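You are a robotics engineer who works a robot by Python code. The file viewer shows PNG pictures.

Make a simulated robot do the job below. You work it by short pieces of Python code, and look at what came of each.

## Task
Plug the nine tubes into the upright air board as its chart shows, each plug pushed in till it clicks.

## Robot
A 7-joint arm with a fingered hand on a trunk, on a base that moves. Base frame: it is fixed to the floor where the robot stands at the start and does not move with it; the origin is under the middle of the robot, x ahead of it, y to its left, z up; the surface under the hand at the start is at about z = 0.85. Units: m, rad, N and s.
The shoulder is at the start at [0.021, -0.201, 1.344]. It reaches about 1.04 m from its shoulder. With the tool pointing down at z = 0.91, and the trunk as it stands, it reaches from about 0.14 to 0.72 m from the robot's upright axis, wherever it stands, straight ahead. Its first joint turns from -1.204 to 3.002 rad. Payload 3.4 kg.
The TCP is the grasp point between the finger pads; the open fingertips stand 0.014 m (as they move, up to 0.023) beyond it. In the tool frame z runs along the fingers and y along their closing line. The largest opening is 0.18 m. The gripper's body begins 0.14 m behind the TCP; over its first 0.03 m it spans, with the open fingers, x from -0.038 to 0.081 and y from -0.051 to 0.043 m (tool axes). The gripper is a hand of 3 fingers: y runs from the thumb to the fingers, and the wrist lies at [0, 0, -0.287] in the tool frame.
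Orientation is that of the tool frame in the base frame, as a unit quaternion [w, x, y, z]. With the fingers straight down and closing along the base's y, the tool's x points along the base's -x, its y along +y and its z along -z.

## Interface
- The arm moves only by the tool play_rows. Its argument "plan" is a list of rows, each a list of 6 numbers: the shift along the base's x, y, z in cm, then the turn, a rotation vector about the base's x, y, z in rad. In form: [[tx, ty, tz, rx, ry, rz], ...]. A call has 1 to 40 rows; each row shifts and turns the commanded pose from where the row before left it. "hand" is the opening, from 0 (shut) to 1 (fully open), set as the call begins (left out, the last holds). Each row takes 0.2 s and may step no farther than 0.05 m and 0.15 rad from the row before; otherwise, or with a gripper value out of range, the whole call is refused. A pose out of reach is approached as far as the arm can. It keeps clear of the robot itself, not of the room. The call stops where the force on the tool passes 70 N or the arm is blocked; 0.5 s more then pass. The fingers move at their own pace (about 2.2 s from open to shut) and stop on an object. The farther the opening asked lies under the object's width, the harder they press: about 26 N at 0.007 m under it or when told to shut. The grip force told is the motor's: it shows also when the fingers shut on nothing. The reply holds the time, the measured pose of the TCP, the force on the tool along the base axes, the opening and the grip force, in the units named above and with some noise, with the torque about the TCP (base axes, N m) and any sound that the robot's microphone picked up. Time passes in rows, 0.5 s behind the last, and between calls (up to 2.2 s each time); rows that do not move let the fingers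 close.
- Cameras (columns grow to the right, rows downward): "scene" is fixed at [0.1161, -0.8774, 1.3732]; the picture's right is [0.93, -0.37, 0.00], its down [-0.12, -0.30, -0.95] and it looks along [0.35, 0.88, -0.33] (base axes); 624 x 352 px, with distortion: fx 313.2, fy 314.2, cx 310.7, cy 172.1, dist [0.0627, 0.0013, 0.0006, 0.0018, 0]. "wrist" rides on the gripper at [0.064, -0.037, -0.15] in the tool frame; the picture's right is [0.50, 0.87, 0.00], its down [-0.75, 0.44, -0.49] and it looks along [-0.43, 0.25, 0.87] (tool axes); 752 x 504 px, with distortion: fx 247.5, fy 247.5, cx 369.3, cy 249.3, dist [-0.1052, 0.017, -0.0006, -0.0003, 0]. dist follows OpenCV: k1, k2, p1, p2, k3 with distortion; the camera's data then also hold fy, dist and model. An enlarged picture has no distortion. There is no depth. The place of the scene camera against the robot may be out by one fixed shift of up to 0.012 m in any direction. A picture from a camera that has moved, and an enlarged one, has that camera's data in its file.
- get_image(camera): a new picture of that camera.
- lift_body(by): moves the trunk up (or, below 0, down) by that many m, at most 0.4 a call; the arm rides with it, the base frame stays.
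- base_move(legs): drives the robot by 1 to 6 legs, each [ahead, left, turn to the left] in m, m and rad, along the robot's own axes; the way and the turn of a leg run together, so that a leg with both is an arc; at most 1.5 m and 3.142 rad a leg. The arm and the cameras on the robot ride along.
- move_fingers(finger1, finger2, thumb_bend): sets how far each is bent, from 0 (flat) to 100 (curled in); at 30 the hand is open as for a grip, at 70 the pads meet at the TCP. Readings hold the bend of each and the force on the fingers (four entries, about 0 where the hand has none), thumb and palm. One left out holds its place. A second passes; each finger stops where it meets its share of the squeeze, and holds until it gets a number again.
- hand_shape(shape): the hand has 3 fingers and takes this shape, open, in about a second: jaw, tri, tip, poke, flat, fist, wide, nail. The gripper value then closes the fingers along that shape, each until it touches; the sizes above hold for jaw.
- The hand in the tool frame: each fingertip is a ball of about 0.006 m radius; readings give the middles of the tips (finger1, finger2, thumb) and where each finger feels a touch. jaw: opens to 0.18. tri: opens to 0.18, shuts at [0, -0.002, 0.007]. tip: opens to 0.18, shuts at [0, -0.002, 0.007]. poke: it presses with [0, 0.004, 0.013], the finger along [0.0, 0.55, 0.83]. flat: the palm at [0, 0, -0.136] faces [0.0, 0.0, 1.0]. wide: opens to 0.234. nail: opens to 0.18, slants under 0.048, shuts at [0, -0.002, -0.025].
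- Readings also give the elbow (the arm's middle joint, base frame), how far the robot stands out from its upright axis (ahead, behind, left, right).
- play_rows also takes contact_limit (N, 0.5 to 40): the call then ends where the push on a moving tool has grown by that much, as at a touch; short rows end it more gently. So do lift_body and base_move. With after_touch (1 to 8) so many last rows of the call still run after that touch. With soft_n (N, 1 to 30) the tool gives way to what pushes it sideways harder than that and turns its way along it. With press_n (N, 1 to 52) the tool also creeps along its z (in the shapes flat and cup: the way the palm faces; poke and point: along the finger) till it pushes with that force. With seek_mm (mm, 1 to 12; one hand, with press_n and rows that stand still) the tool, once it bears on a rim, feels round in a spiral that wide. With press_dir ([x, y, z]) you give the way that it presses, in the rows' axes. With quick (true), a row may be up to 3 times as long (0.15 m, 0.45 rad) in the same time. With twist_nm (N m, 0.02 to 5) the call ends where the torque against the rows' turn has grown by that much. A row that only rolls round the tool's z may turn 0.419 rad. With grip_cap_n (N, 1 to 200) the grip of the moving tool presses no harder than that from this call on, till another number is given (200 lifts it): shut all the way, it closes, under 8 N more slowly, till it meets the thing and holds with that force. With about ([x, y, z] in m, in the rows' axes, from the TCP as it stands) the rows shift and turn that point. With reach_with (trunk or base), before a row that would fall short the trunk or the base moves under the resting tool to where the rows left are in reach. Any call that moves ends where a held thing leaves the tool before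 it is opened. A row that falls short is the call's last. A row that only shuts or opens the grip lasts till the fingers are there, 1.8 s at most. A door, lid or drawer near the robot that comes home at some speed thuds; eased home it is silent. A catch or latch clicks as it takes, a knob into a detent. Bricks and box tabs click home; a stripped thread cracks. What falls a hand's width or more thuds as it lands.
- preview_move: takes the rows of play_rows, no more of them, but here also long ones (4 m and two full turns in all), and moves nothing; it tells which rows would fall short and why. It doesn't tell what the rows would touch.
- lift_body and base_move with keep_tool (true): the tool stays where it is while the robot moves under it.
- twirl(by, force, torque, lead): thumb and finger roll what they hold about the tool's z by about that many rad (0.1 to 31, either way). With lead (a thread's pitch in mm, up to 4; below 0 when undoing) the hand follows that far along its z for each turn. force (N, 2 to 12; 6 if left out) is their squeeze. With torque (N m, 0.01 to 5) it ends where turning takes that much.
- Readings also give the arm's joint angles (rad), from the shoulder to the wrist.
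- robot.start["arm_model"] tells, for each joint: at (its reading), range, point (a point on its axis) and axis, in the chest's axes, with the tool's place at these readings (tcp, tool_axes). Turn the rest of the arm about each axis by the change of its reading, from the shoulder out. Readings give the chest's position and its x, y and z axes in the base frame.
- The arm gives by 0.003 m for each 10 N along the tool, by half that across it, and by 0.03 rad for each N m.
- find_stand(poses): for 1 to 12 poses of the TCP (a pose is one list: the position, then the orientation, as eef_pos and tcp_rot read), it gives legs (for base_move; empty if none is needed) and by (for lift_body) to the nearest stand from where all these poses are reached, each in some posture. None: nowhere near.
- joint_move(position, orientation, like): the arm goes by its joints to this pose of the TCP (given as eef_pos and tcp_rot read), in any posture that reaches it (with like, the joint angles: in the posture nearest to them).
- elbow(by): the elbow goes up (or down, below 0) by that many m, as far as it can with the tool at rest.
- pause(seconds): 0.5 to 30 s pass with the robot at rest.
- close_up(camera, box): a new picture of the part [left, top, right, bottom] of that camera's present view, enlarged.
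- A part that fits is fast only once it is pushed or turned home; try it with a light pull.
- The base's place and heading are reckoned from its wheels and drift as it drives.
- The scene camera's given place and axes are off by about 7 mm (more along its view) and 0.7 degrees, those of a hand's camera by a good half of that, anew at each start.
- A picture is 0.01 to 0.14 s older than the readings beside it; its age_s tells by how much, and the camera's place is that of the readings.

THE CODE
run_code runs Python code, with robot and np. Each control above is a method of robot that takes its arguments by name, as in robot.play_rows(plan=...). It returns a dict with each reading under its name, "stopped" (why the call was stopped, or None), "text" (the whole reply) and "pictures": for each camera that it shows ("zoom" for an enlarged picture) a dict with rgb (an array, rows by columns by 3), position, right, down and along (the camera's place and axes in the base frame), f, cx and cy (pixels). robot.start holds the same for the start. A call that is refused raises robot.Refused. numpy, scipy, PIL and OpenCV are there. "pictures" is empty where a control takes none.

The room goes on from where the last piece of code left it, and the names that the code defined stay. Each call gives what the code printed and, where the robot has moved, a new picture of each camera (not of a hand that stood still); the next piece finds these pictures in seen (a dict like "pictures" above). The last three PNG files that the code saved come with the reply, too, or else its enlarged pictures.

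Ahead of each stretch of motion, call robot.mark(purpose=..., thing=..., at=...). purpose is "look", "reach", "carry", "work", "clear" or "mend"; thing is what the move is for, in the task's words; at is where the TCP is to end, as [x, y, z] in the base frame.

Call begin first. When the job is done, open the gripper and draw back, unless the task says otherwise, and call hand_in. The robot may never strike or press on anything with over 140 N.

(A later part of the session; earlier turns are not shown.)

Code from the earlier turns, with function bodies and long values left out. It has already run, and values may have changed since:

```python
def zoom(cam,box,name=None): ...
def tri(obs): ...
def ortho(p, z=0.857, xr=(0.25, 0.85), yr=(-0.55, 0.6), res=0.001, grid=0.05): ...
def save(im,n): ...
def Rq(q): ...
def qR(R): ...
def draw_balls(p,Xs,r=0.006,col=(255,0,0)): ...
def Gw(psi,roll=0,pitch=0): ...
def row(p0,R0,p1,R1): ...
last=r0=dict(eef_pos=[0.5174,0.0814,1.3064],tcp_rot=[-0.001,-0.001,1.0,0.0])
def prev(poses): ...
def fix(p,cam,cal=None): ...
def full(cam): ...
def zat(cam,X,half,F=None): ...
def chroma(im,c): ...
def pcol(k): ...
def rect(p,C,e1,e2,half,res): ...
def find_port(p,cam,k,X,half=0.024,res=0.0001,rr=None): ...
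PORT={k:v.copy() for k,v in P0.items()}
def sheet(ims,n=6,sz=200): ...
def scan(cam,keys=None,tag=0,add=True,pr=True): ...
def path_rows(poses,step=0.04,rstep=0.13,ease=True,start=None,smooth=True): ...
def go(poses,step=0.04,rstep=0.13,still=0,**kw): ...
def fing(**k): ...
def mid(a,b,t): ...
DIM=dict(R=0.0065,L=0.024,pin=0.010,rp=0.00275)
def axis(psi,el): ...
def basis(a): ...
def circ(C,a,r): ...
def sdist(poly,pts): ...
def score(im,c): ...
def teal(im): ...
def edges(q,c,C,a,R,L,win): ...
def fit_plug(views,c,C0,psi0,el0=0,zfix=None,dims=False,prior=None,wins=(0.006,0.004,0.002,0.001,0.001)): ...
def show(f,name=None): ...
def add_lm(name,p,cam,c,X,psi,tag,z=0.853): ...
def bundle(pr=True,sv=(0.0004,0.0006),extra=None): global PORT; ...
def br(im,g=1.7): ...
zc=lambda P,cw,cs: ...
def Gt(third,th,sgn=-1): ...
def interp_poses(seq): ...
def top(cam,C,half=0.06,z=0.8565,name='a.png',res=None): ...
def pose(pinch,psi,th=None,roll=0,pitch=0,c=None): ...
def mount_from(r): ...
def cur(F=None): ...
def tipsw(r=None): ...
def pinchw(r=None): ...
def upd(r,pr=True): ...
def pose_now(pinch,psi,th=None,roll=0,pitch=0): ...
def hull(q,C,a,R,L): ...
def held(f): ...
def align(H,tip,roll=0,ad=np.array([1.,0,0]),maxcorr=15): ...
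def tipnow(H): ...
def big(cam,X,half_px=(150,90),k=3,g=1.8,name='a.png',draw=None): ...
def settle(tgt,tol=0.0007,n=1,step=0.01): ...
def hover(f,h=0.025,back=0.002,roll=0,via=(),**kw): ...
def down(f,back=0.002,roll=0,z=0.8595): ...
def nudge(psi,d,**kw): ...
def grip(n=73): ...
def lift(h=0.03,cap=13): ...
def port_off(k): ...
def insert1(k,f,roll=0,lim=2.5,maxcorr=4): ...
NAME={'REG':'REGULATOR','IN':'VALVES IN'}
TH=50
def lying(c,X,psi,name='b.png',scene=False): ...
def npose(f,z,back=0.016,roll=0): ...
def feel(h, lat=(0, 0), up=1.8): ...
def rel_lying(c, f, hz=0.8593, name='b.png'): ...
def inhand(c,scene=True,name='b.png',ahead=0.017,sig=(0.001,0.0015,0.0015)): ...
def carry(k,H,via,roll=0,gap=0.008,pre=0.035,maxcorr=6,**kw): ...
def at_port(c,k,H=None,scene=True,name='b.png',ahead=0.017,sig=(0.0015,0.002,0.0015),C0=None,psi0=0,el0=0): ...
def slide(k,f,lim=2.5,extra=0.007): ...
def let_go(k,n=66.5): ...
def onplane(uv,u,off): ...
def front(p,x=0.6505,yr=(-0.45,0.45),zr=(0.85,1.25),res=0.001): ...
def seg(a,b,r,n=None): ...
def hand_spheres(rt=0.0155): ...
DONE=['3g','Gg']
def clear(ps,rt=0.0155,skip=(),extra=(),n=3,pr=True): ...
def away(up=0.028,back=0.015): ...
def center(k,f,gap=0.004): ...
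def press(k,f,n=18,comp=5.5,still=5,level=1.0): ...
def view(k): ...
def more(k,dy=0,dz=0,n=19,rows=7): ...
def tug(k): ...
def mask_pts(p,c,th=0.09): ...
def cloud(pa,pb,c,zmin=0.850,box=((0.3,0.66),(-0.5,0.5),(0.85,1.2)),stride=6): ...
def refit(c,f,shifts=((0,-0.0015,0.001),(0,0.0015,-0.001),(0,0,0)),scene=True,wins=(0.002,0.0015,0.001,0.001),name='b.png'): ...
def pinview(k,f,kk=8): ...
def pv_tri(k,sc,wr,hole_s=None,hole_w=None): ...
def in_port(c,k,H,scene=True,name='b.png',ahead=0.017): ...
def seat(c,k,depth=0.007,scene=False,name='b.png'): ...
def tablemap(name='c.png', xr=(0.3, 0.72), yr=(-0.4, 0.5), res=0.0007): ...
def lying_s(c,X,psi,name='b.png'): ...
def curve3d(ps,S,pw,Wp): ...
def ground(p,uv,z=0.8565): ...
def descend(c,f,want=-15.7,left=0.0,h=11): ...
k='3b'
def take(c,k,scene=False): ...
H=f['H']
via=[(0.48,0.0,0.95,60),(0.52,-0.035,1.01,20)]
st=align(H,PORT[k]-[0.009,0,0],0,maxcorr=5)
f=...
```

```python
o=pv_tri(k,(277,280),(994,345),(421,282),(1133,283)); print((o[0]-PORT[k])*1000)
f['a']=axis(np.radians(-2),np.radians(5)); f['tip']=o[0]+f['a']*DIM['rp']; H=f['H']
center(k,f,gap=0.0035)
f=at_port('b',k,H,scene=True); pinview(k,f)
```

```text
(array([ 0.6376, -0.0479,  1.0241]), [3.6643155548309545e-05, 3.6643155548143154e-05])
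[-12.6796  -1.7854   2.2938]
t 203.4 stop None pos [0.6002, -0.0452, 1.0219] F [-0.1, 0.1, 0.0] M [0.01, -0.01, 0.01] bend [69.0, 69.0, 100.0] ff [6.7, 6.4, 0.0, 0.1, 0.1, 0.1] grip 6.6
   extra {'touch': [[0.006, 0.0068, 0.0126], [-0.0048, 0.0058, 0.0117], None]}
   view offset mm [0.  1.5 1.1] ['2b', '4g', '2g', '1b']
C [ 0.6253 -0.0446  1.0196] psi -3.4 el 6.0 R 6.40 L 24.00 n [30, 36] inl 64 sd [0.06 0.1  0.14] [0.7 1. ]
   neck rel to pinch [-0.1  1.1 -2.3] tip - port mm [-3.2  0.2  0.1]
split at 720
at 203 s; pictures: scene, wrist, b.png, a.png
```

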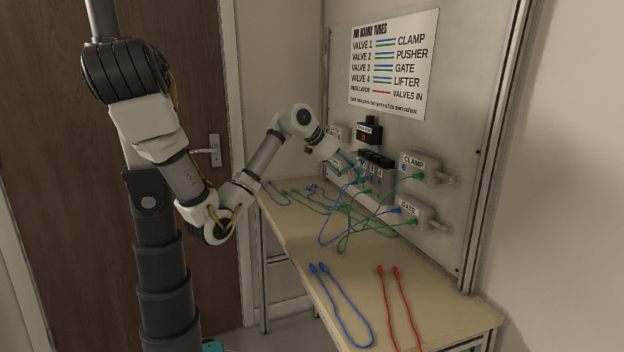

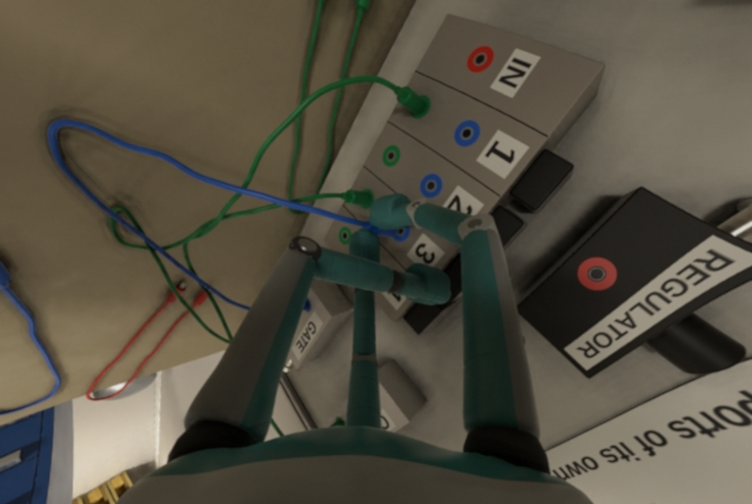

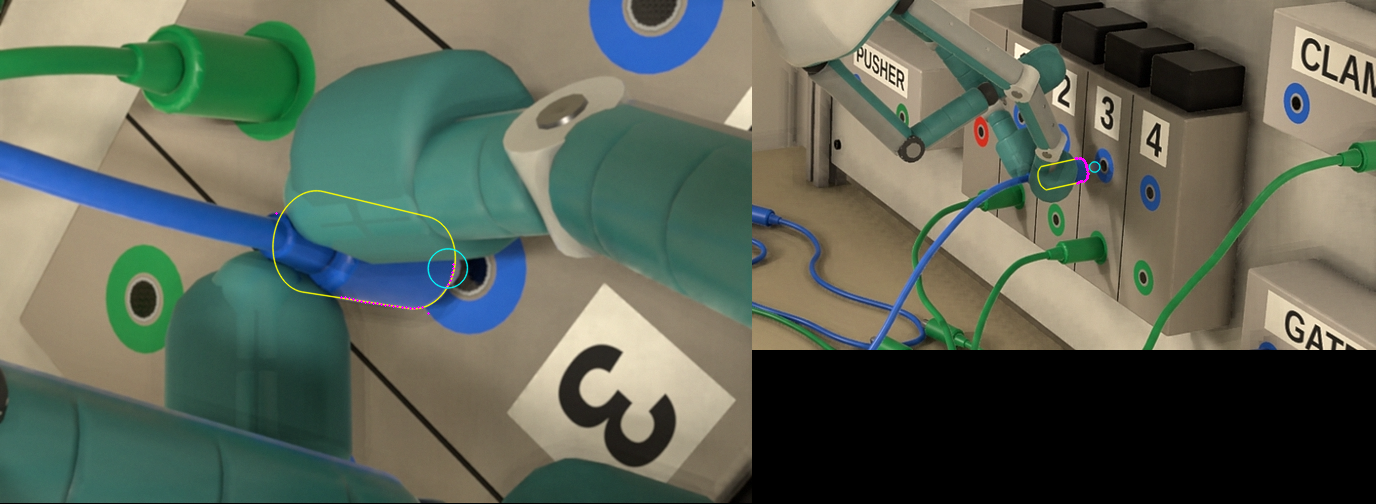

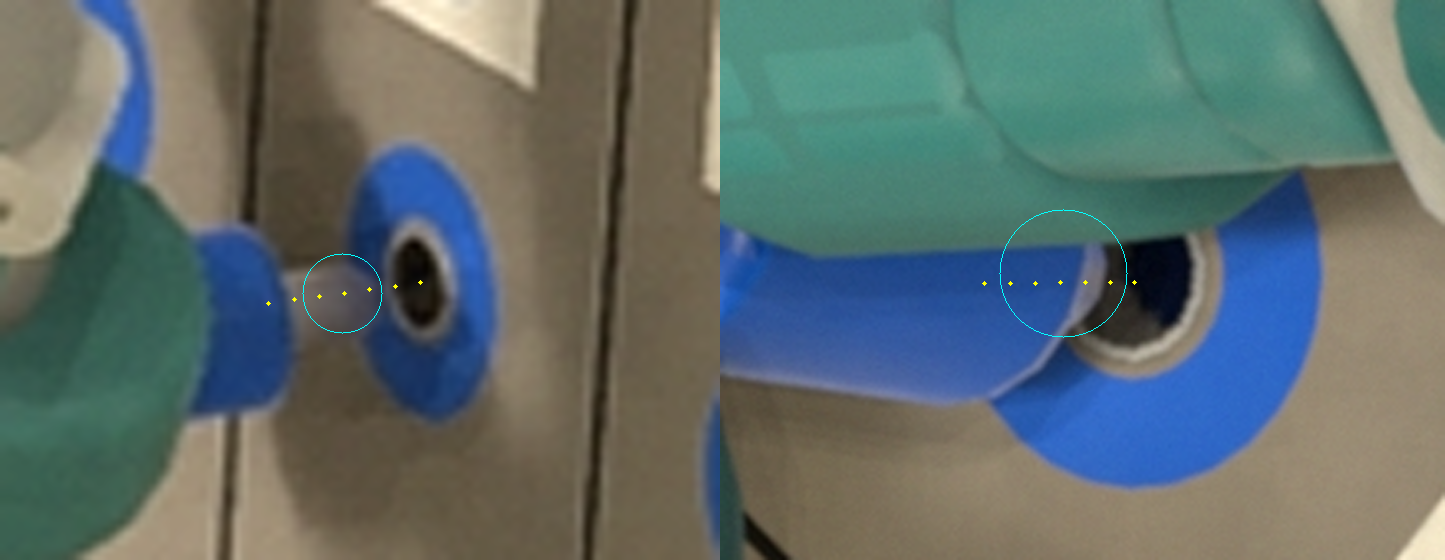

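```python
f['tip']=f['tip']+np.array([0,0.0,-0.0008]); H=f['H']
slide(k,f)
f=in_port('b',k,H); pinview(k,f); print((pinchw()-f['d']-PORT[k])*1000)
```

```text
t 205.0 stop stopped in row 6: the force on the tool changed by as much as was asked; the commanded pose now lies on the row's line, as far along as the tool got pos [0.6077, -0.0446, 1.0216] F [0.5, 0.4, 0.2] M [0.03, 0.0, 0.0] bend [69.0, 69.0, 100.0] ff [7.1, 6.8, 0.1, 0.0, 0.1, 0.0] grip 6.8
   extra {'touch': [[0.0063, 0.0062, 0.012], [-0.0065, 0.0057, 0.0119], None], 'stopped in row 6': "the force on the tool changed by as much as was asked; the commanded pose now lies on the row's line, as far along as the tool got"}
   tips [[0.008, 0.0038, 0.0068], [-0.0094, 0.0028, 0.0058]]
   view offset mm [ 0.  -0.   0.8] ['2b', '4g', '2g', '1b']
C [ 0.6311 -0.0444  1.0203] psi -4.6 el 4.7 R 6.40 L 24.00 n [29, 18] inl 42 sd [0.1  0.12 0.17] [0.8 1.1]
   neck rel to pinch [ 0.3  2.1 -1.4] tip - port mm [ 2.6 -0.   0.4]
split at 720
[-36.3324   0.9745  -1.4296]
at 205 s; pictures: scene, wrist, b.png, a.png
```

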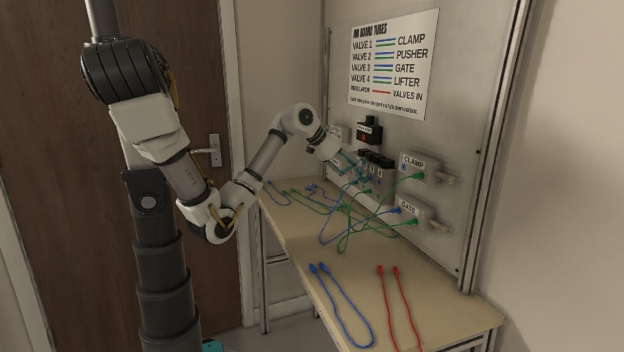

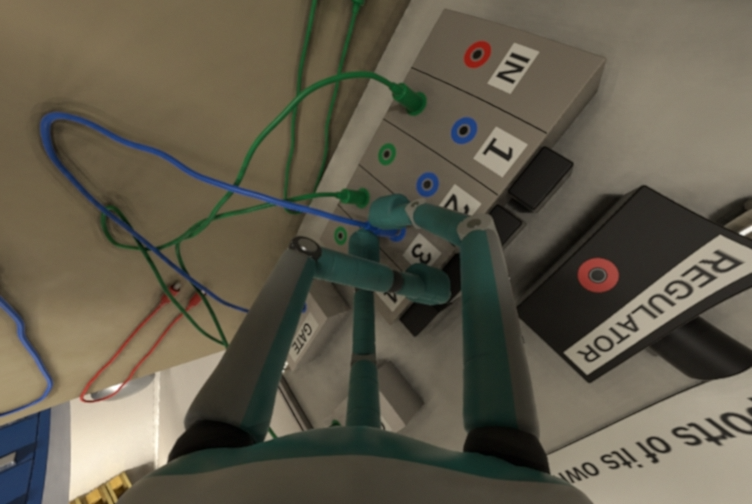

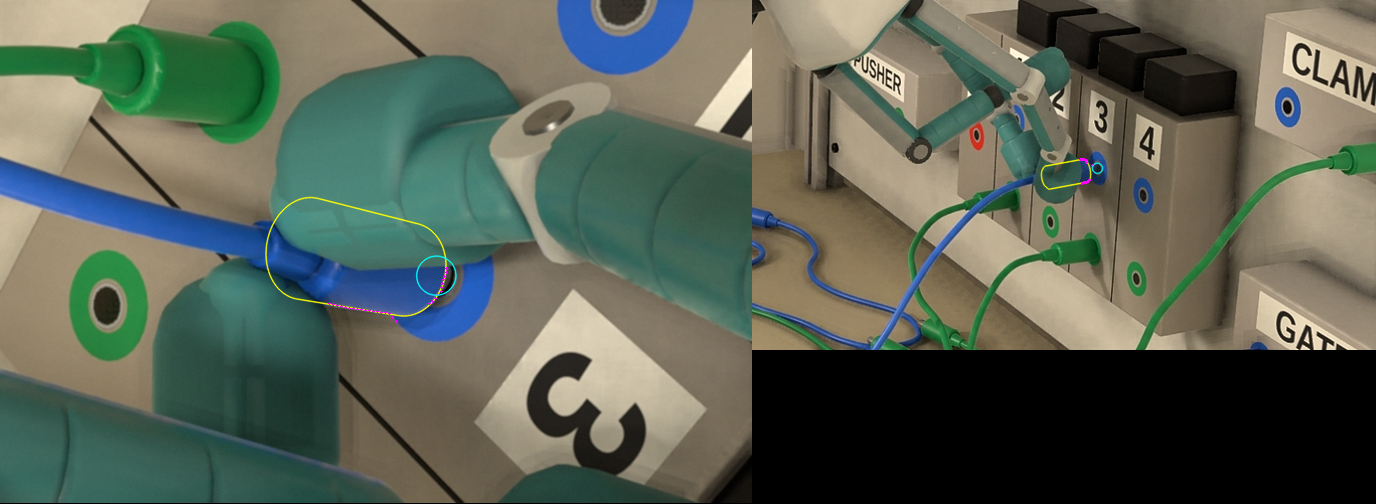

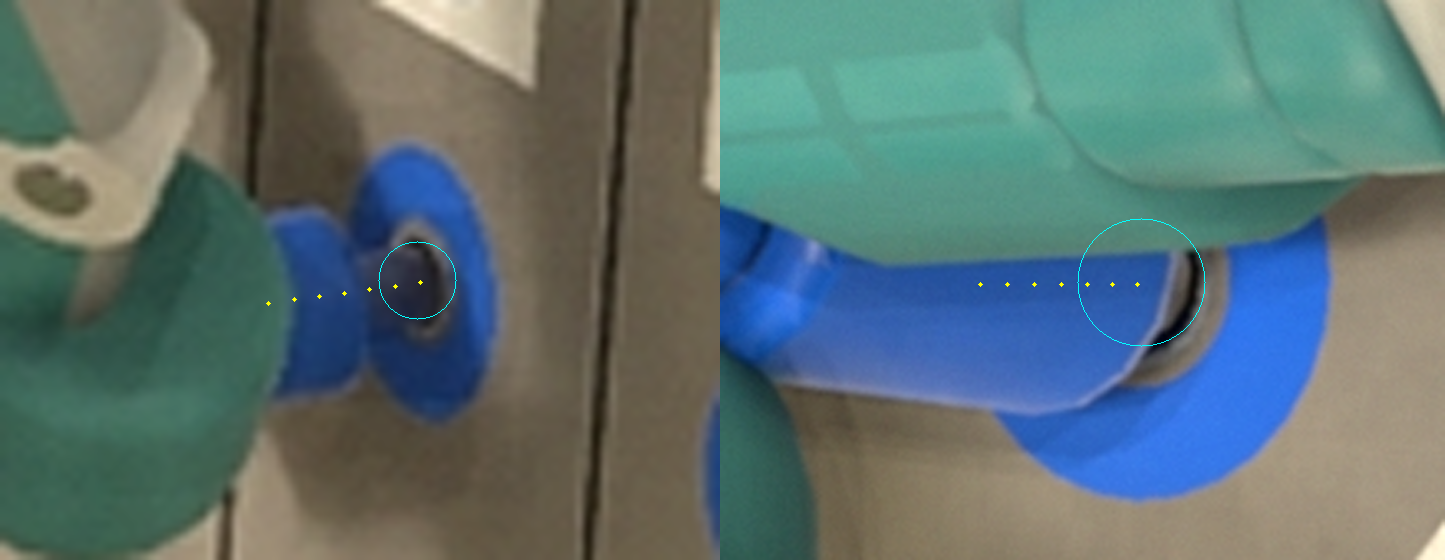

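```python
h=press(k,f,n=20,comp=5.0,still=9,level=0.55); print(h)
view(k)
```

```text
level by [-1.7  1.6]
t 208.4 stop None pos [0.6265, -0.0466, 1.031] F [-11.63, 0.0, -0.17] M [0.0, 0.09, 0.0] bend [71.0, 71.0, 100.0] ff [9.7, 9.6, 0.0, 0.0, 0.0, 0.0] grip 9.4
   extra {'touch': [[0.004, -0.004, 0.0056], [-0.0063, -0.0042, 0.0056], None], 'heard': 'snap'}
   tips [[0.0086, -0.0059, 0.003], [-0.0092, -0.0056, 0.0026]] pinch-port [-26.4   0.9   1.5]
snap
at 208 s; pictures: scene, wrist, a.png, b.png
```

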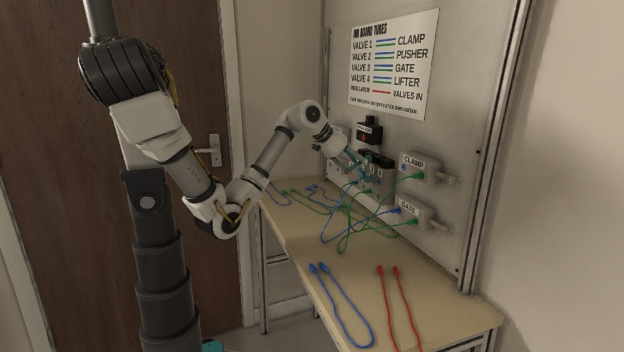

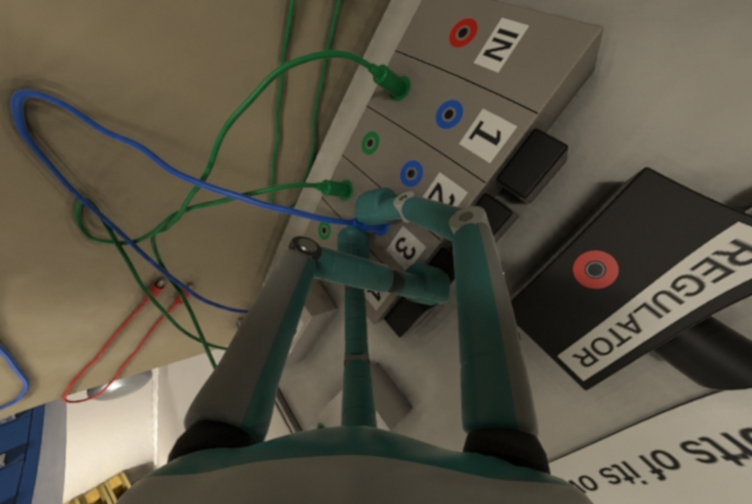

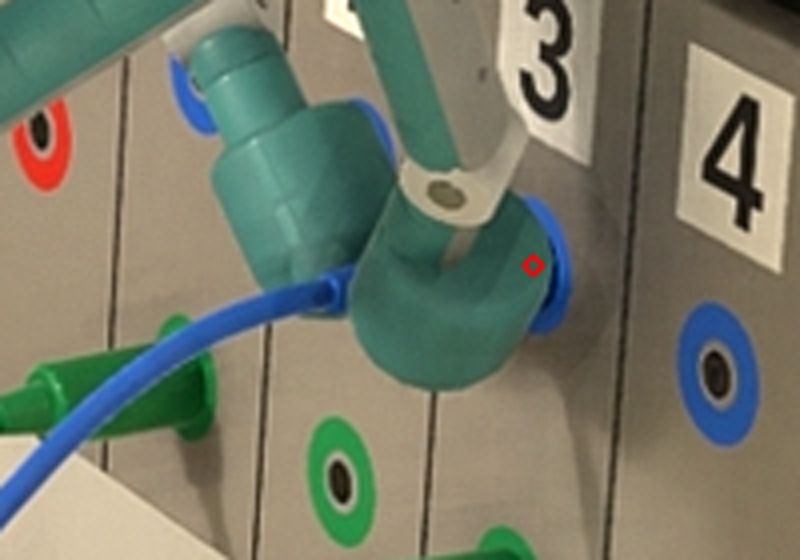

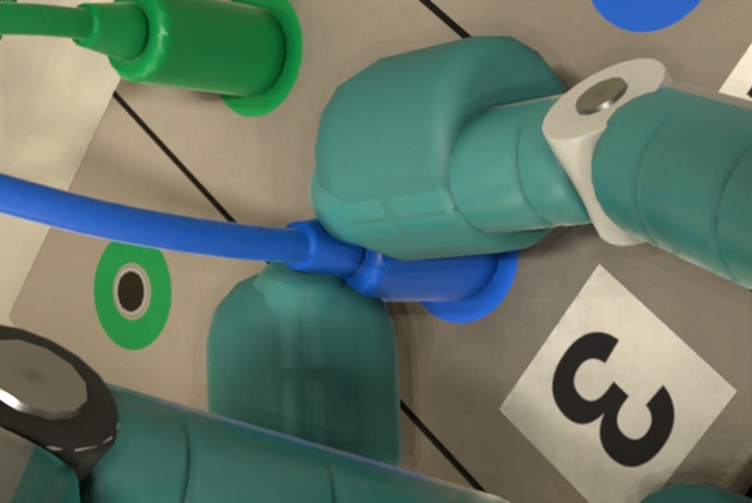

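```python
tug(k); let_go(k); DONE.append(k)
save(br(zat('wrist',PORT[k]-[0.015,0,0],0.025)['rgb']),'b.png')
a=tablemap()
p=fix(zoom('scene',[245,165,385,255]),'scene'); p['rgb']=br(p['rgb'],1.5)
save(ortho(p,z=0.854,xr=(0.33,0.72),yr=(-0.2,0.5),res=0.0005),'a.png')
```

```text
t 209.7 stop None pos [0.6106, -0.0468, 1.0233] F [2.56, -0.07, -0.54] M [0.01, 0.02, -0.01] bend [70.0, 69.0, 100.0] ff [2.0, 1.8, 0.1, 0.0, 0.1, 0.1] grip 2.0
   extra {'touch': [[0.0017, 0.0041, 0.007], [-0.0027, 0.0046, 0.0074], None]}
   tips [[0.0066, 0.004, 0.006], [-0.0078, 0.005, 0.0067]] pinch-port [-31.8  -0.5   1.9]
t 210.7 stop None pos [0.6086, -0.0466, 1.0249] F [0.28, 0.01, 0.21] M [0.02, -0.02, 0.01] bend [66.0, 66.0, 100.0] ff [0.1, 0.0, 0.0, 0.1, 0.0, 0.0] grip 0.1
at 211 s; pictures: scene, wrist, b.png, c.png, a.png
```

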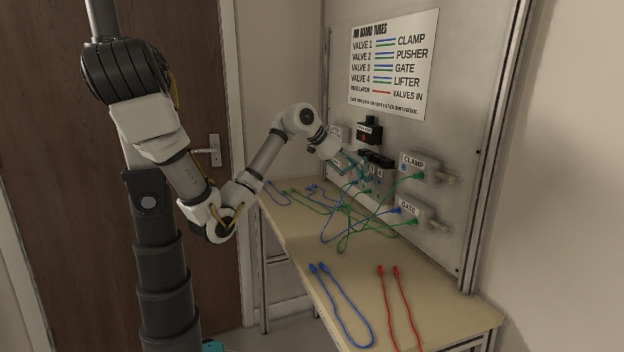

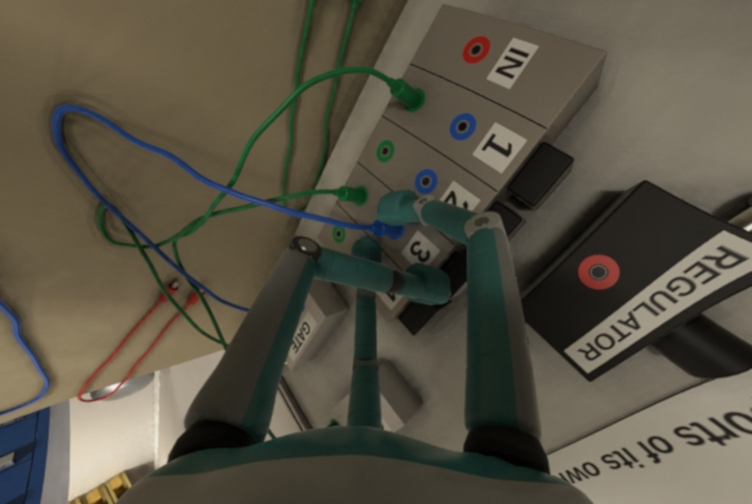

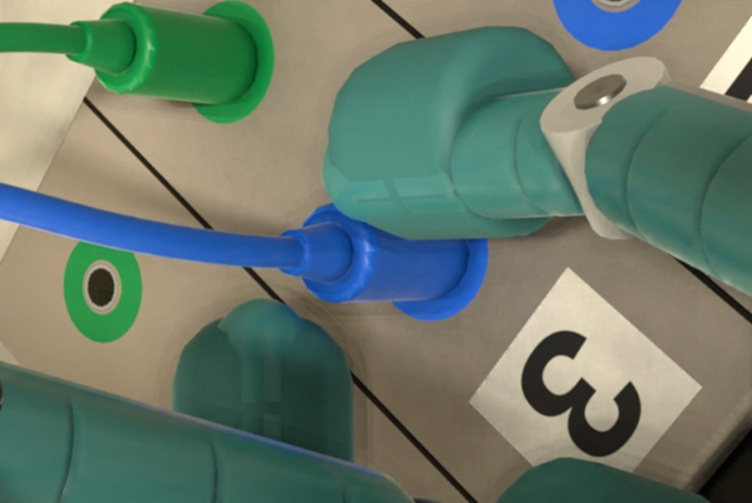

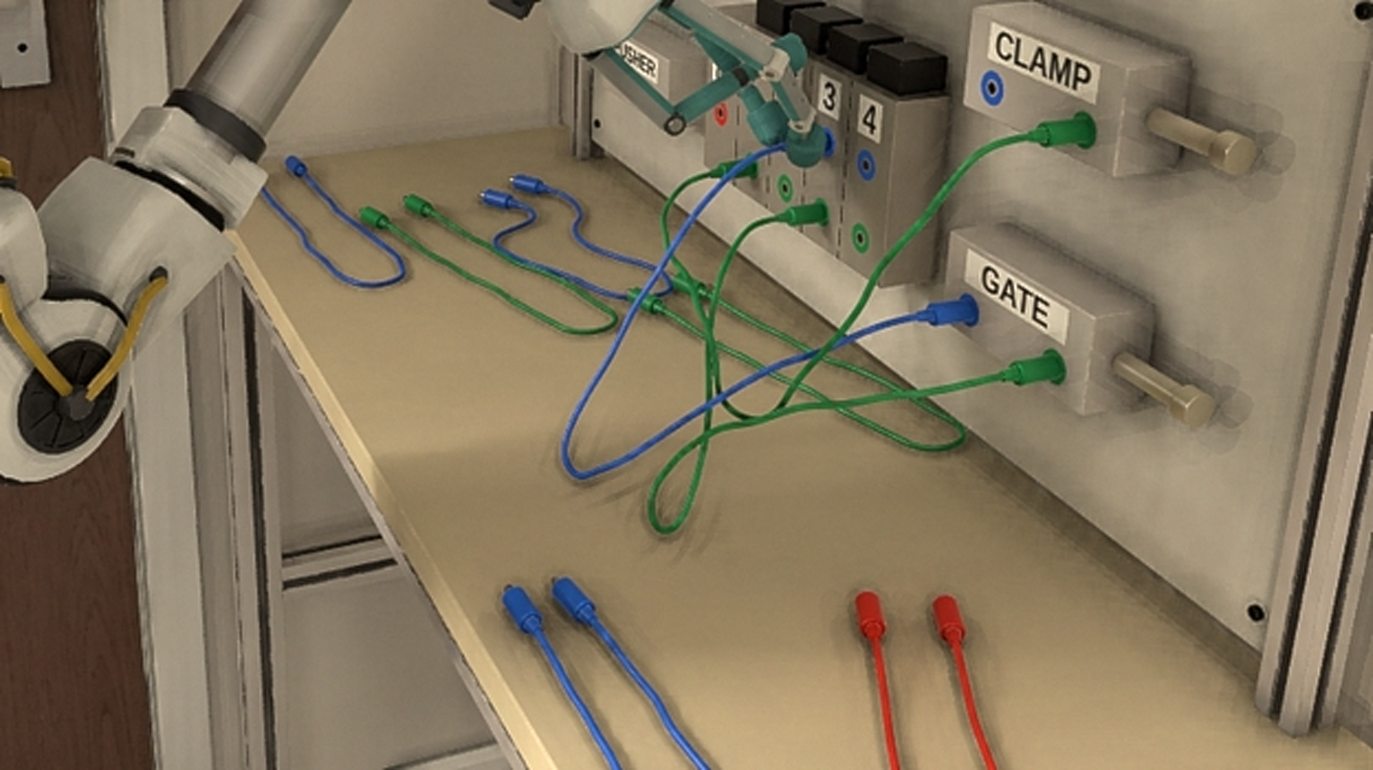

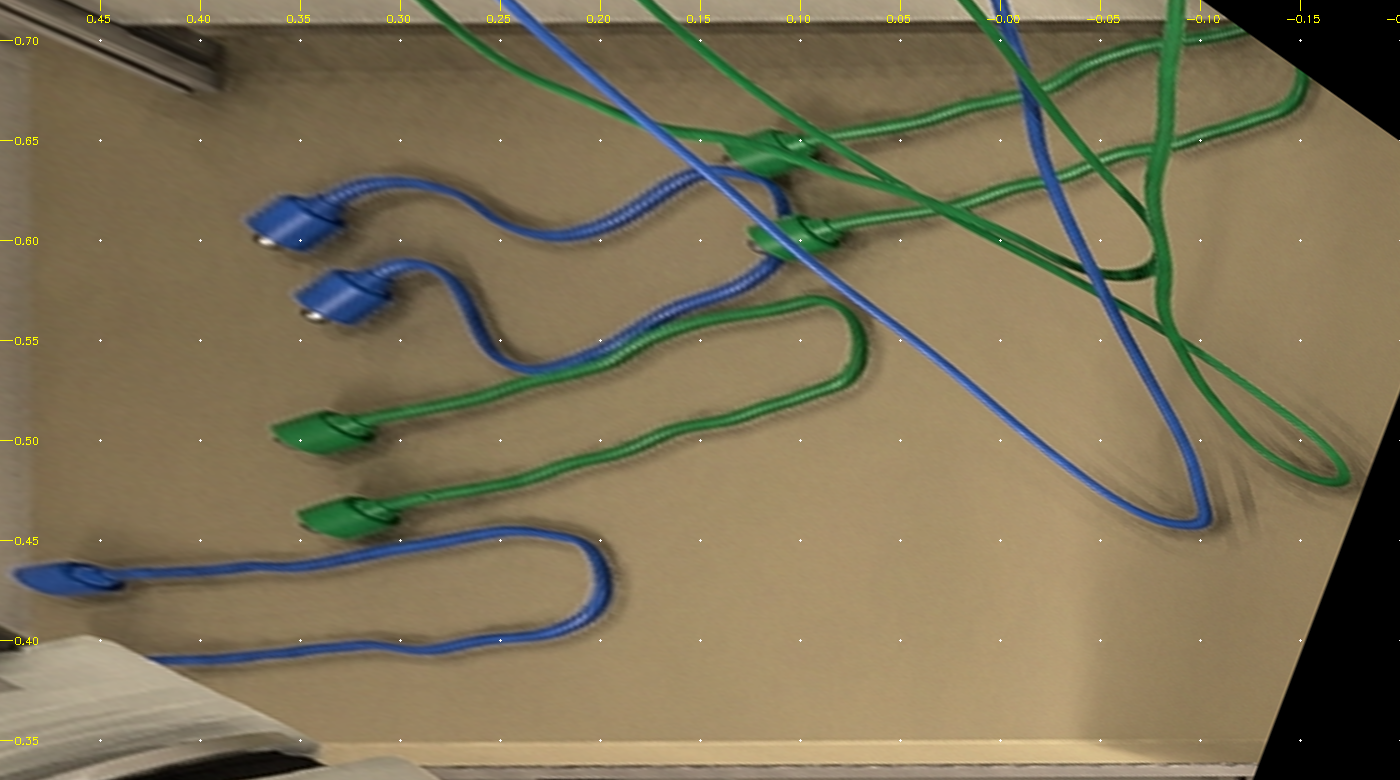

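```python
g3a=lying_s('g',(0.599,0.097),106,'a.png'); g3b=lying_s('g',(0.640,0.109),106,'b.png')
def upose(f,z,th=0,rho=0,back=0.004,dpsi=0):
    a=axis(np.radians(f['psi']),0); G=f['C']-a*back; G[2]=z; return pose(G,f['psi']+dpsi,th=th,roll=-rho,c=np.array([0,0.0055,0.007]))
for nm,g in (('a',dict(C=np.array([0.599,0.097,0.8565]),psi=106)),('b',dict(C=np.array([0.640,0.109,0.8565]),psi=106))):
    for th in (0,-10,-20):
        for rho in (0,5,10,15):
            for dp in (0,15):
                print(nm,th,rho,dp,end=''); clear(upose(g,0.86,th,rho,dpsi=dp),rt=0.019)
```

```text
C [0.5992 0.0978 0.8565] psi 104.6 el -0.0 R 6.39 L 24.00 n [88] inl 43 sd [0.06 0.12 0.02] [0.4 0.1]
C [0.6413 0.1098 0.8565] psi 102.9 el 0.0 R 6.40 L 24.00 n [101] inl 47 sd [0.05 0.1  0.02] [0.4 0.1]
a 0 0 0   clear [(-6, 'reg', 'wrist'), (-1, '1gtube', 'thprox'), (1, 'valve', 'palm')]
a 0 0 15   clear [(-7, 'reg', 'wrist'), (0, '1gplug', 'thprox'), (0, 'valve', 'palm')]
a 0 5 0   clear [(-4, '1gtube', 'thprox'), (9, '1gplug', 'thprox'), (9, 'valve', 'f2prox')]
a 0 5 15   clear [(-2, '1gtube', 'thprox'), (1, '1gplug', 'thprox'), (11, 'reg', 'wrist')]
a 0 10 0   clear [(-6, '1gtube', 'thprox'), (13, 'valve', 'f2prox'), (17, '1gplug', 'thprox')]
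a 0 10 15   clear [(-7, '1gtube', 'thprox'), (6, '1gplug', 'thprox'), (24, 'valve', 'f2prox')]
a 0 15 0   clear [(0, '1gtube', 'thprox'), (19, 'valve', 'f2prox'), (26, '1gplug', 'thprox')]
a 0 15 15   clear [(-11, '1gtube', 'thprox'), (14, '1gplug', 'thprox'), (28, 'valve', 'f2prox')]
a -10 0 0   clear [(10, 'valve', 'palm'), (14, 'L', 'wrist'), (17, '1gtube', 'thprox')]
a -10 0 15   clear [(15, 'valve', 'palm'), (19, '1gplug', 'thprox'), (19, '1gtube', 'thprox')]
a -10 5 0   clear [(14, '1gtube', 'thprox'), (21, 'valve', 'f2prox'), (23, '1gplug', 'thprox')]
a -10 5 15   clear [(14, '1gtube', 'thprox'), (19, '1gplug', 'thprox'), (28, 'valve', 'palm')]
a -10 10 0   clear [(13, '1gtube', 'thprox'), (24, 'valve', 'f2prox'), (29, '1gplug', 'thprox')]
a -10 10 15   clear [(9, '1gtube', 'thprox'), (22, '1gplug', 'thprox'), (37, 'valve', 'f2prox')]
a -10 15 0   clear [(15, '1gtube', 'thprox'), (27, 'valve', 'f2prox'), (35, '1gplug', 'thprox')]
a -10 15 15   clear [(7, '1gtube', 'thprox'), (27, '1gplug', 'thprox'), (39, 'valve', 'f2prox')]
a -20 0 0   clear [(18, 'L', 'wrist'), (18, 'P', 'f2prox'), (24, 'valve', 'palm')]
a -20 0 15   clear [(31, 'P', 'f2prox'), (34, '1gtube', 'thprox'), (34, 'valve', 'thprox')]
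a -20 5 0   clear [(24, 'P', 'f2prox'), (31, '1gtube', 'thprox'), (35, 'valve', 'f2prox')]
a -20 5 15   clear [(29, '1gtube', 'thprox'), (36, '1gplug', 'thprox'), (36, 'P', 'f2prox')]
a -20 10 0   clear [(29, 'P', 'f2prox'), (30, '1gtube', 'thprox'), (36, 'valve', 'f2prox')]
a -20 10 15   clear [(26, '1gtube', 'thprox'), (37, '1gplug', 'thprox'), (40, 'P', 'f2prox')]
a -20 15 0   clear [(32, '1gtube', 'thprox'), (33, 'P', 'f2prox'), (38, 'valve', 'f2prox')]
a -20 15 15   clear [(25, '1gtube', 'thprox'), (41, '1gplug', 'thprox'), (44, 'P', 'f2prox')]
b 0 0 0   clear [(-40, 'valve', 'palm'), (-27, 'reg', 'wrist'), (-5, 'sol', 'flange')]
b 0 0 15   clear [(-41, 'valve', 'palm'), (-27, 'reg', 'wrist'), (-5, 'sol', 'flange')]
b 0 5 0   clear [(-25, 'valve', 'palm'), (-19, 'reg', 'wrist'), (0, 'sol', 'flange')]
b 0 5 15   clear [(-28, 'valve', 'palm'), (-25, 'reg', 'wrist'), (-5, 'sol', 'flange')]
b 0 10 0   clear [(-11, 'valve', 'palm'), (1, 'reg', 'wrist'), (2, '1gplug', 'thprox')]
b 0 10 15   clear [(-15, 'valve', 'palm'), (-8, 'reg', 'wrist'), (1, '1gplug', 'thprox')]
b 0 15 0   clear [(-1, '1gplug', 'thprox'), (-1, 'valve', 'f2prox'), (2, '1gtube', 'thprox')]
b 0 15 15   clear [(-5, '1gplug', 'thprox'), (-3, 'valve', 'palm'), (1, '1gtube', 'thprox')]
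b -10 0 0   clear [(-27, 'valve', 'palm'), (-25, 'L', 'wrist'), (3, 'P', 'palm')]
b -10 0 15   clear [(-23, 'valve', 'palm'), (-14, 'L', 'wrist'), (2, 'P', 'f2prox')]
b -10 5 0   clear [(-16, 'valve', 'palm'), (-2, 'L', 'wrist'), (11, 'P', 'f2prox')]
b -10 5 15   clear [(-13, 'valve', 'palm'), (6, 'P', 'f2prox'), (11, 'L', 'wrist')]
b -10 10 0   clear [(-3, 'valve', 'palm'), (13, 'P', 'f2prox'), (20, '1gplug', 'thprox')]
b -10 10 15   clear [(0, 'valve', 'thprox'), (9, 'P', 'f2prox'), (18, '1gplug', 'thprox')]
b -10 15 0   clear [(11, 'valve', 'palm'), (14, 'P', 'f2prox'), (19, '1gplug', 'thprox')]
b -10 15 15   clear [(6, 'valve', 'thprox'), (12, '1gplug', 'thprox'), (13, 'P', 'f2prox')]
b -20 0 0   clear [(-23, 'L', 'wrist'), (-17, 'P', 'palm'), (-4, 'valve', 'thprox')]
b -20 0 15   clear [(-8, 'P', 'f2prox'), (-6, 'valve', 'thprox'), (0, 'L', 'wrist')]
b -20 5 0   clear [(-5, 'P', 'f2prox'), (0, 'L', 'wrist'), (3, 'valve', 'thprox')]
b -20 5 15   clear [(-2, 'P', 'f2prox'), (0, 'valve', 'thprox'), (21, 'L', 'wrist')]
b -20 10 0   clear [(-2, 'P', 'f2prox'), (11, 'valve', 'thprox'), (24, 'L', 'wrist')]
b -20 10 15   clear [(4, 'P', 'f2prox'), (7, 'valve', 'thprox'), (33, '1gplug', 'thprox')]
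b -20 15 0   clear [(1, 'P', 'f2prox'), (17, 'valve', 'thprox'), (28, 'board', 'f2thim')]
b -20 15 15   clear [(9, 'P', 'f2prox'), (13, 'valve', 'thprox'), (30, '1gplug', 'thprox')]
at 211 s; pictures: a.png, b.png
```

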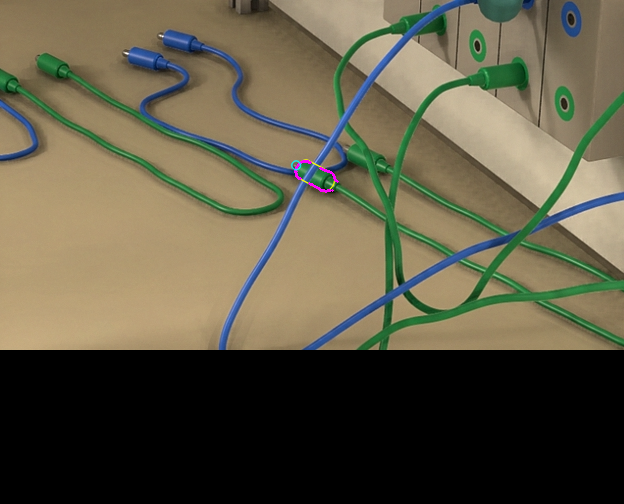

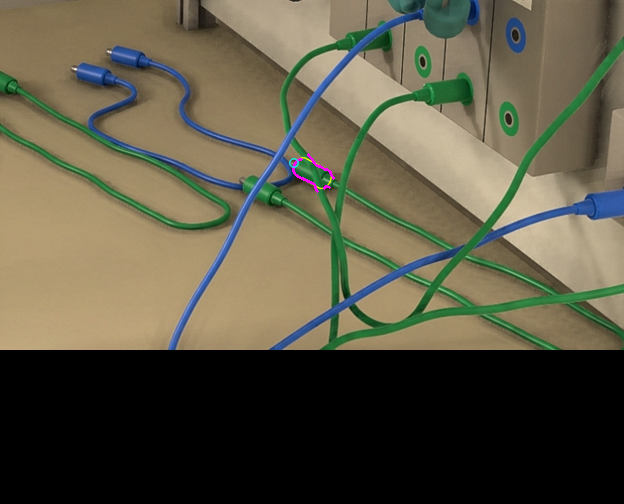

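```python
def chk(poses,rt=0.0155,n=6,skip=()):
    a=cur(); w=[]
    for b in poses:
        w.append(min(clear(mid(a,b,t),rt=rt,pr=False,skip=skip) for t in np.linspace(0.15,1,n))); a=b
    print('   min clearance per leg',w); t=prev(poses)['text']; print('  ',t.split('\n')[0] if 'every row' in t else t); return 'every row' in t
hov=upose(g3a,0.895,-10,5)
poses=away()+[pose((0.55,0.02,1.06),35,th=38),pose((0.545,0.11,0.99),85,th=8),(hov[0]+[-0.015,0.008,0.025],hov[1]),hov]
chk(poses,rt=0.019); clear(hov,rt=0.019)
```

```text
min clearance per leg [5, 16, 23, 42, 28, 10]
   every row is in reach
   clear [(10, '1gtube', 'thprox'), (16, 'valve', 'f2mid'), (18, '1gplug', 'thprox')]
at 211 s; pictures: scene, wrist
```

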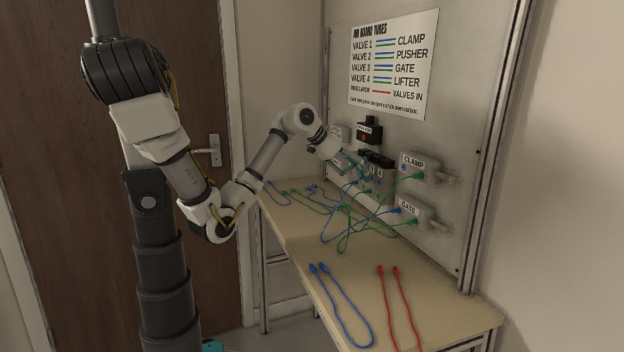

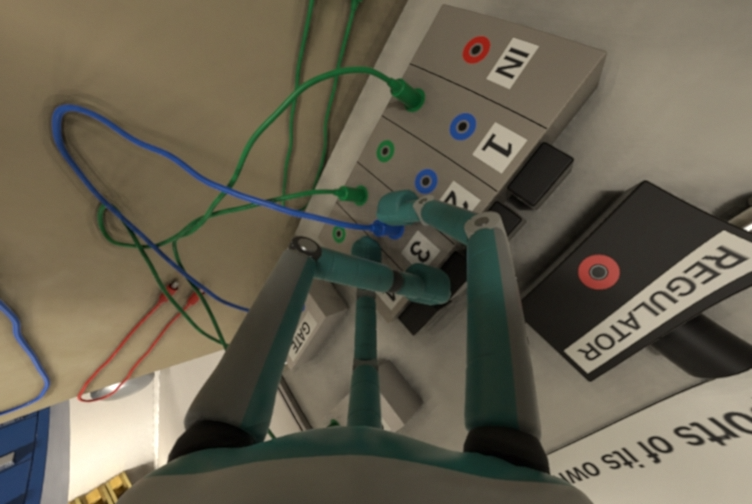

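```python
robot.mark(purpose='reach',thing='outer plug of the green tube lying by the board',at=[0.6,0.094,0.858])
fing(finger1=65.3,finger2=65.3)
go(poses,step=0.04,still=1,grip_cap_n=5)
f=lying('g',g3a['C'],g3a['psi'],scene=False)
top('wrist',(0.61,0.10),half=0.06,name='a.png'); print(last['fingertips'],tipsw())
```

```text
t 211.5 stop None pos [0.6088, -0.0467, 1.025] F [0.12, -0.31, 0.21] M [0.0, 0.01, -0.02] bend [65.0, 65.0, 100.0] ff [0.0, 0.0, 0.0, 0.0, 0.0, 0.0] grip 0.0
t 216.0 stop None pos [0.6018, 0.0904, 0.9034] F [-0.6, 0.9, -0.4] M [-0.01, -0.03, 0.02] bend [65.0, 65.0, 100.0] ff [0.1, 0.1, 0.1, 0.0, 0.0, 0.1] grip 0.1
   err mm [2.6 1.  0.9] deg [ 0.04 -0.   -0.06] q [1.087, 0.016, -1.37, 1.34, 0.881, -1.73, -0.576]
C [0.5996 0.098  0.8565] psi 106.2 el 0.0 R 6.40 L 24.00 n [29] inl 29 sd [0.12 0.07 0.02] [0.9 0.1]
pinch rel to plug [-0.4 -2.8 38.8]
[[0.0151, 0.0093, 0.0075], [-0.0157, 0.0088, 0.0065], [0.0002, 0.054, -0.0384]] [[0.5875 0.0947 0.8935]
 [0.6172 0.1021 0.8972]
 [0.5856 0.1479 0.9321]]
at 216 s; pictures: scene, wrist, b.png, a.png
```

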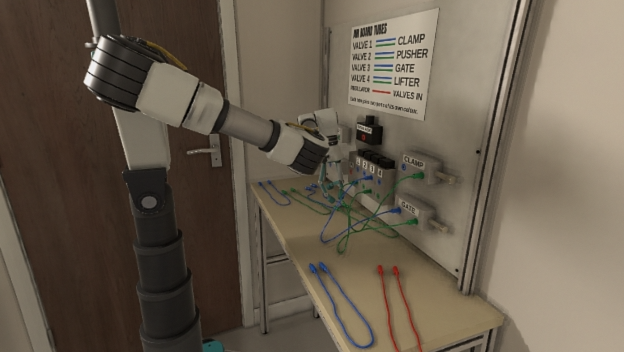

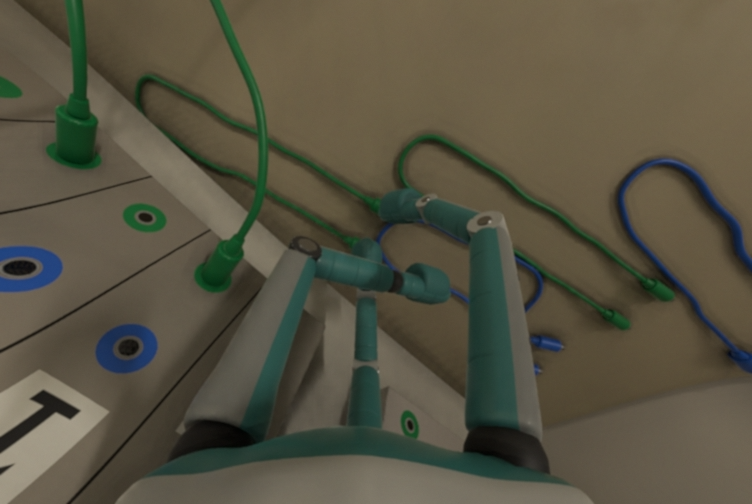

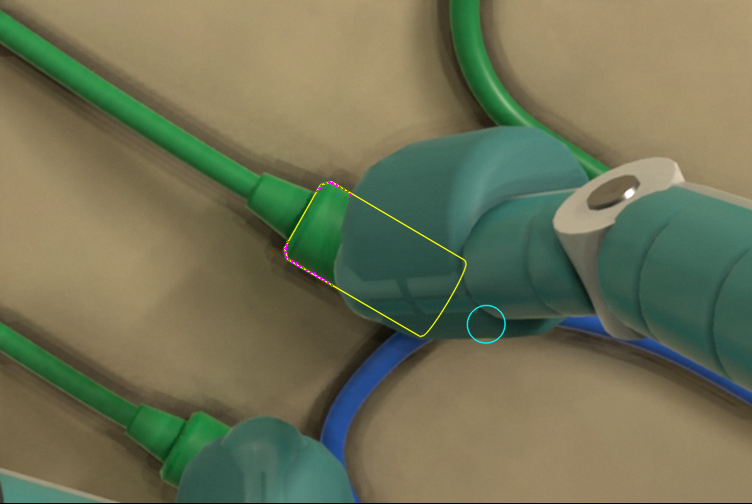

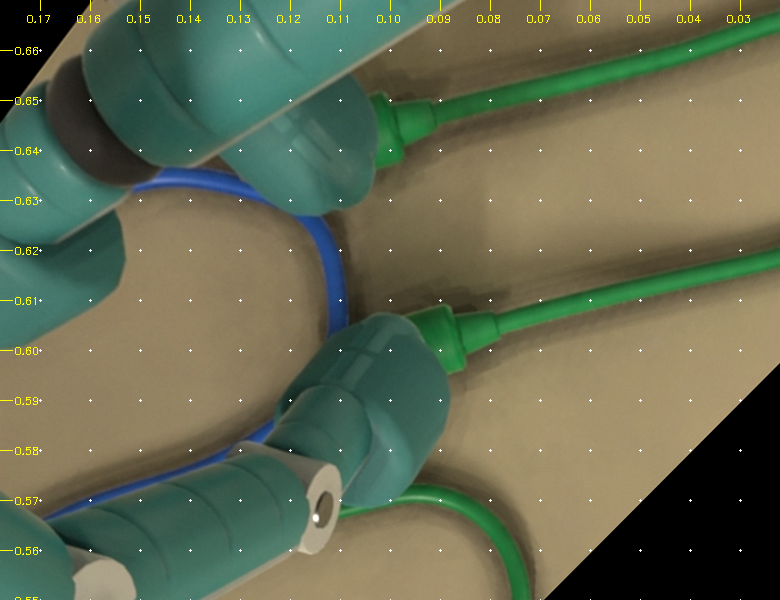

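```python
def descend_up(f,want=-3.0,left=0.0,h=12):
    pw=pinchw(); G=Gw(f['psi']); e=G.T@(pw-f['C'])*1000
    d=G@np.array([want-e[0],left-e[1],0])/10; dz=(h+2-e[2])/10
    rows=[[d[0],d[1],dz*0.6,0,0,0],[0,0,dz*0.4,0,0,0]]
    upd(robot.play_rows(plan=[[float(x) for x in r] for r in rows]))
    e=G.T@(pinchw()-f['C'])*1000; print('   now',e.round(1))
    feel((tipsw()[:2,2].min()-0.8565)*1000,up=1.2)
    print('   rel',(G.T@(pinchw()-f['C'])*1000).round(1))
    save(br(zat('wrist',f['C'],0.03)['rgb']),'b.png')
descend_up(f)
```

```text
t 216.9 stop None pos [0.6006, 0.0856, 0.8784] F [-0.6, -0.1, -0.3] M [-0.02, 0.0, 0.0] bend [65.0, 65.0, 100.0] ff [0.0, 0.0, 0.1, 0.1, 0.0, 0.1] grip 0.0
   now [-3.8  3.1 14. ]
t 219.7 stop None pos [0.5999, 0.0868, 0.8689] F [-0.3, 0.5, 0.9] M [0.03, -0.01, 0.0] bend [64.0, 65.0, 100.0] ff [0.0, 0.0, 0.1, 0.0, 0.0, 0.1] grip 0.0
   extra {'a touch in row 8; it went on from row 13': ''}
   tips [[0.0166, 0.0085, 0.0067], [-0.0157, 0.0088, 0.0065]] [0.8594 0.8624]
   rel [-3.3  1.2  4.4]
at 220 s; pictures: scene, wrist, b.png
```

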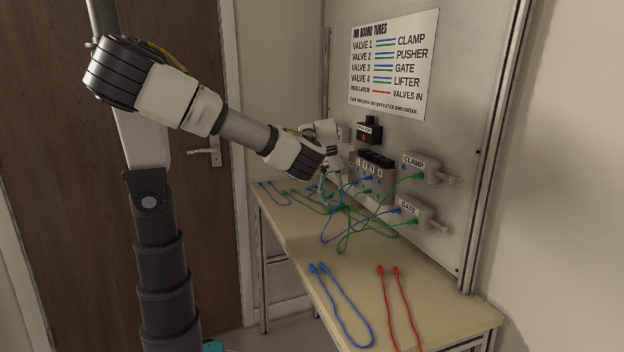

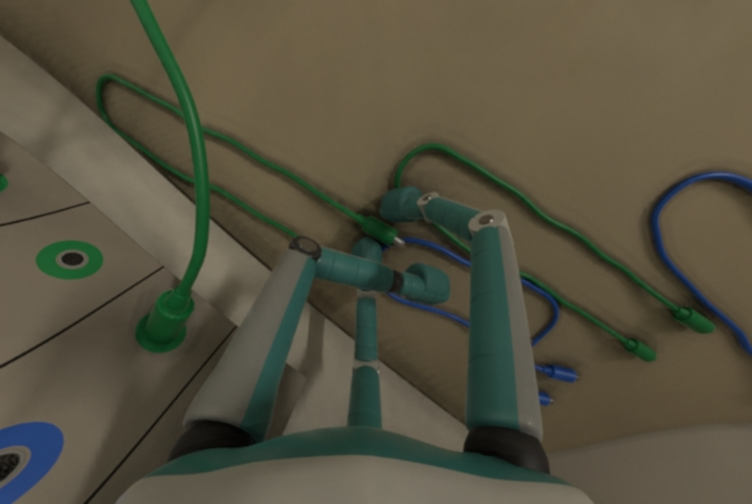

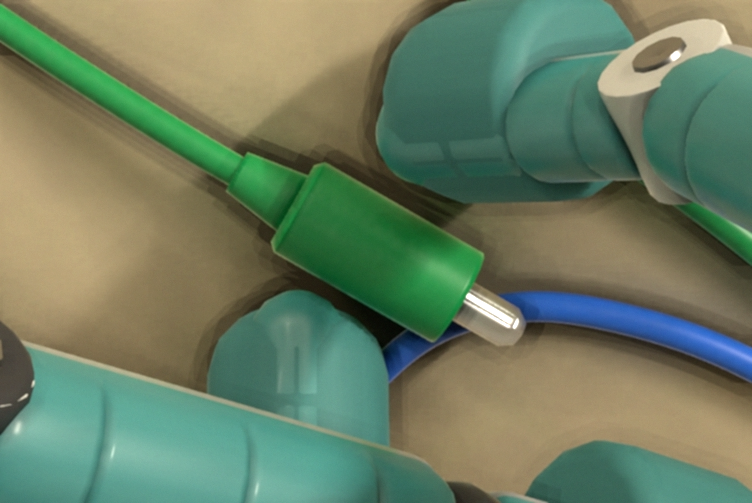

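```python
def rel_free(c,f,name='b.png'):
    g=fit_plug([(zat('wrist',f['C'],0.025),'wrist')],c,f['C'],f['psi'],prior=lambda z:[z[4]/0.01]); show(g,name)
    e=Gw(g['psi']).T@(pinchw()-g['C'])*1000; print('   pinch rel to plug',e.round(1)); return g,e
g,e=rel_free('g',f)
```

```text
C [0.5994 0.0976 0.8559] psi 106.4 el 0.1 R 6.40 L 24.00 n [104] inl 103 sd [0.18 0.1  0.42] [0.3 0.5]
   pinch rel to plug [-3.   0.9  5. ]
at 220 s; pictures: b.png
```

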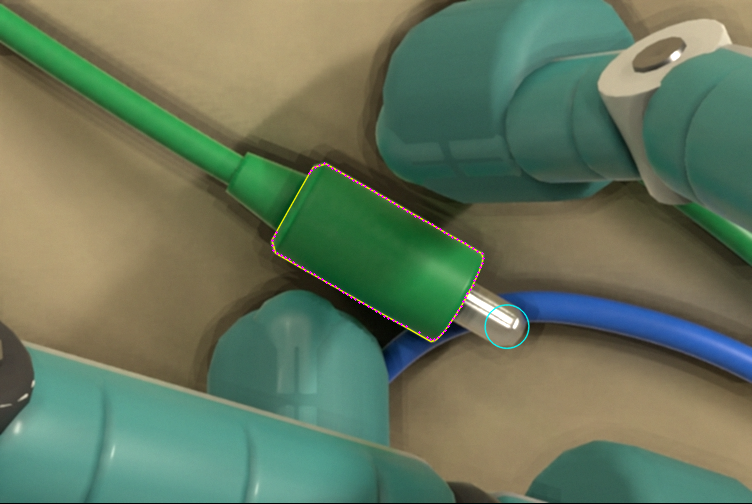

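```python
nudge(f['psi'],[0,-0.5,-1.2],grip_cap_n=5)
ok=grip(71)
g,e=rel_free('g',g)
```

```text
t 220.3 stop None pos [0.6015, 0.0861, 0.8662] F [-0.6, 0.0, 0.4] M [-0.01, 0.03, 0.01] bend [65.0, 65.0, 100.0] ff [0.7, 0.1, 0.0, 0.0, 0.0, 0.0] grip 0.1
   extra {'touch': [[0.0123, 0.0123, 0.0147], None, None]}
t 221.6 stop None pos [0.6014, 0.0863, 0.866] F [0.03, 0.27, 0.48] M [-0.01, 0.04, -0.03] bend [67.0, 68.0, 100.0] ff [2.0, 2.1, 0.0, 0.1, 0.1, 0.0] grip 2.1
   extra {'touch': [[0.0077, 0.0061, 0.0096], [-0.0054, 0.0049, 0.0079], None]}
   tips [[0.0122, 0.0062, 0.0081], [-0.0099, 0.0055, 0.0072]] [0.858  0.8609]
C [0.5988 0.0963 0.8563] psi 104.9 el 0.1 R 6.40 L 24.00 n [49] inl 49 sd [0.21 0.11 0.49] [0.3 0.5]
   pinch rel to plug [-3.9 -0.   3.1]
at 222 s; pictures: scene, wrist, b.png
```

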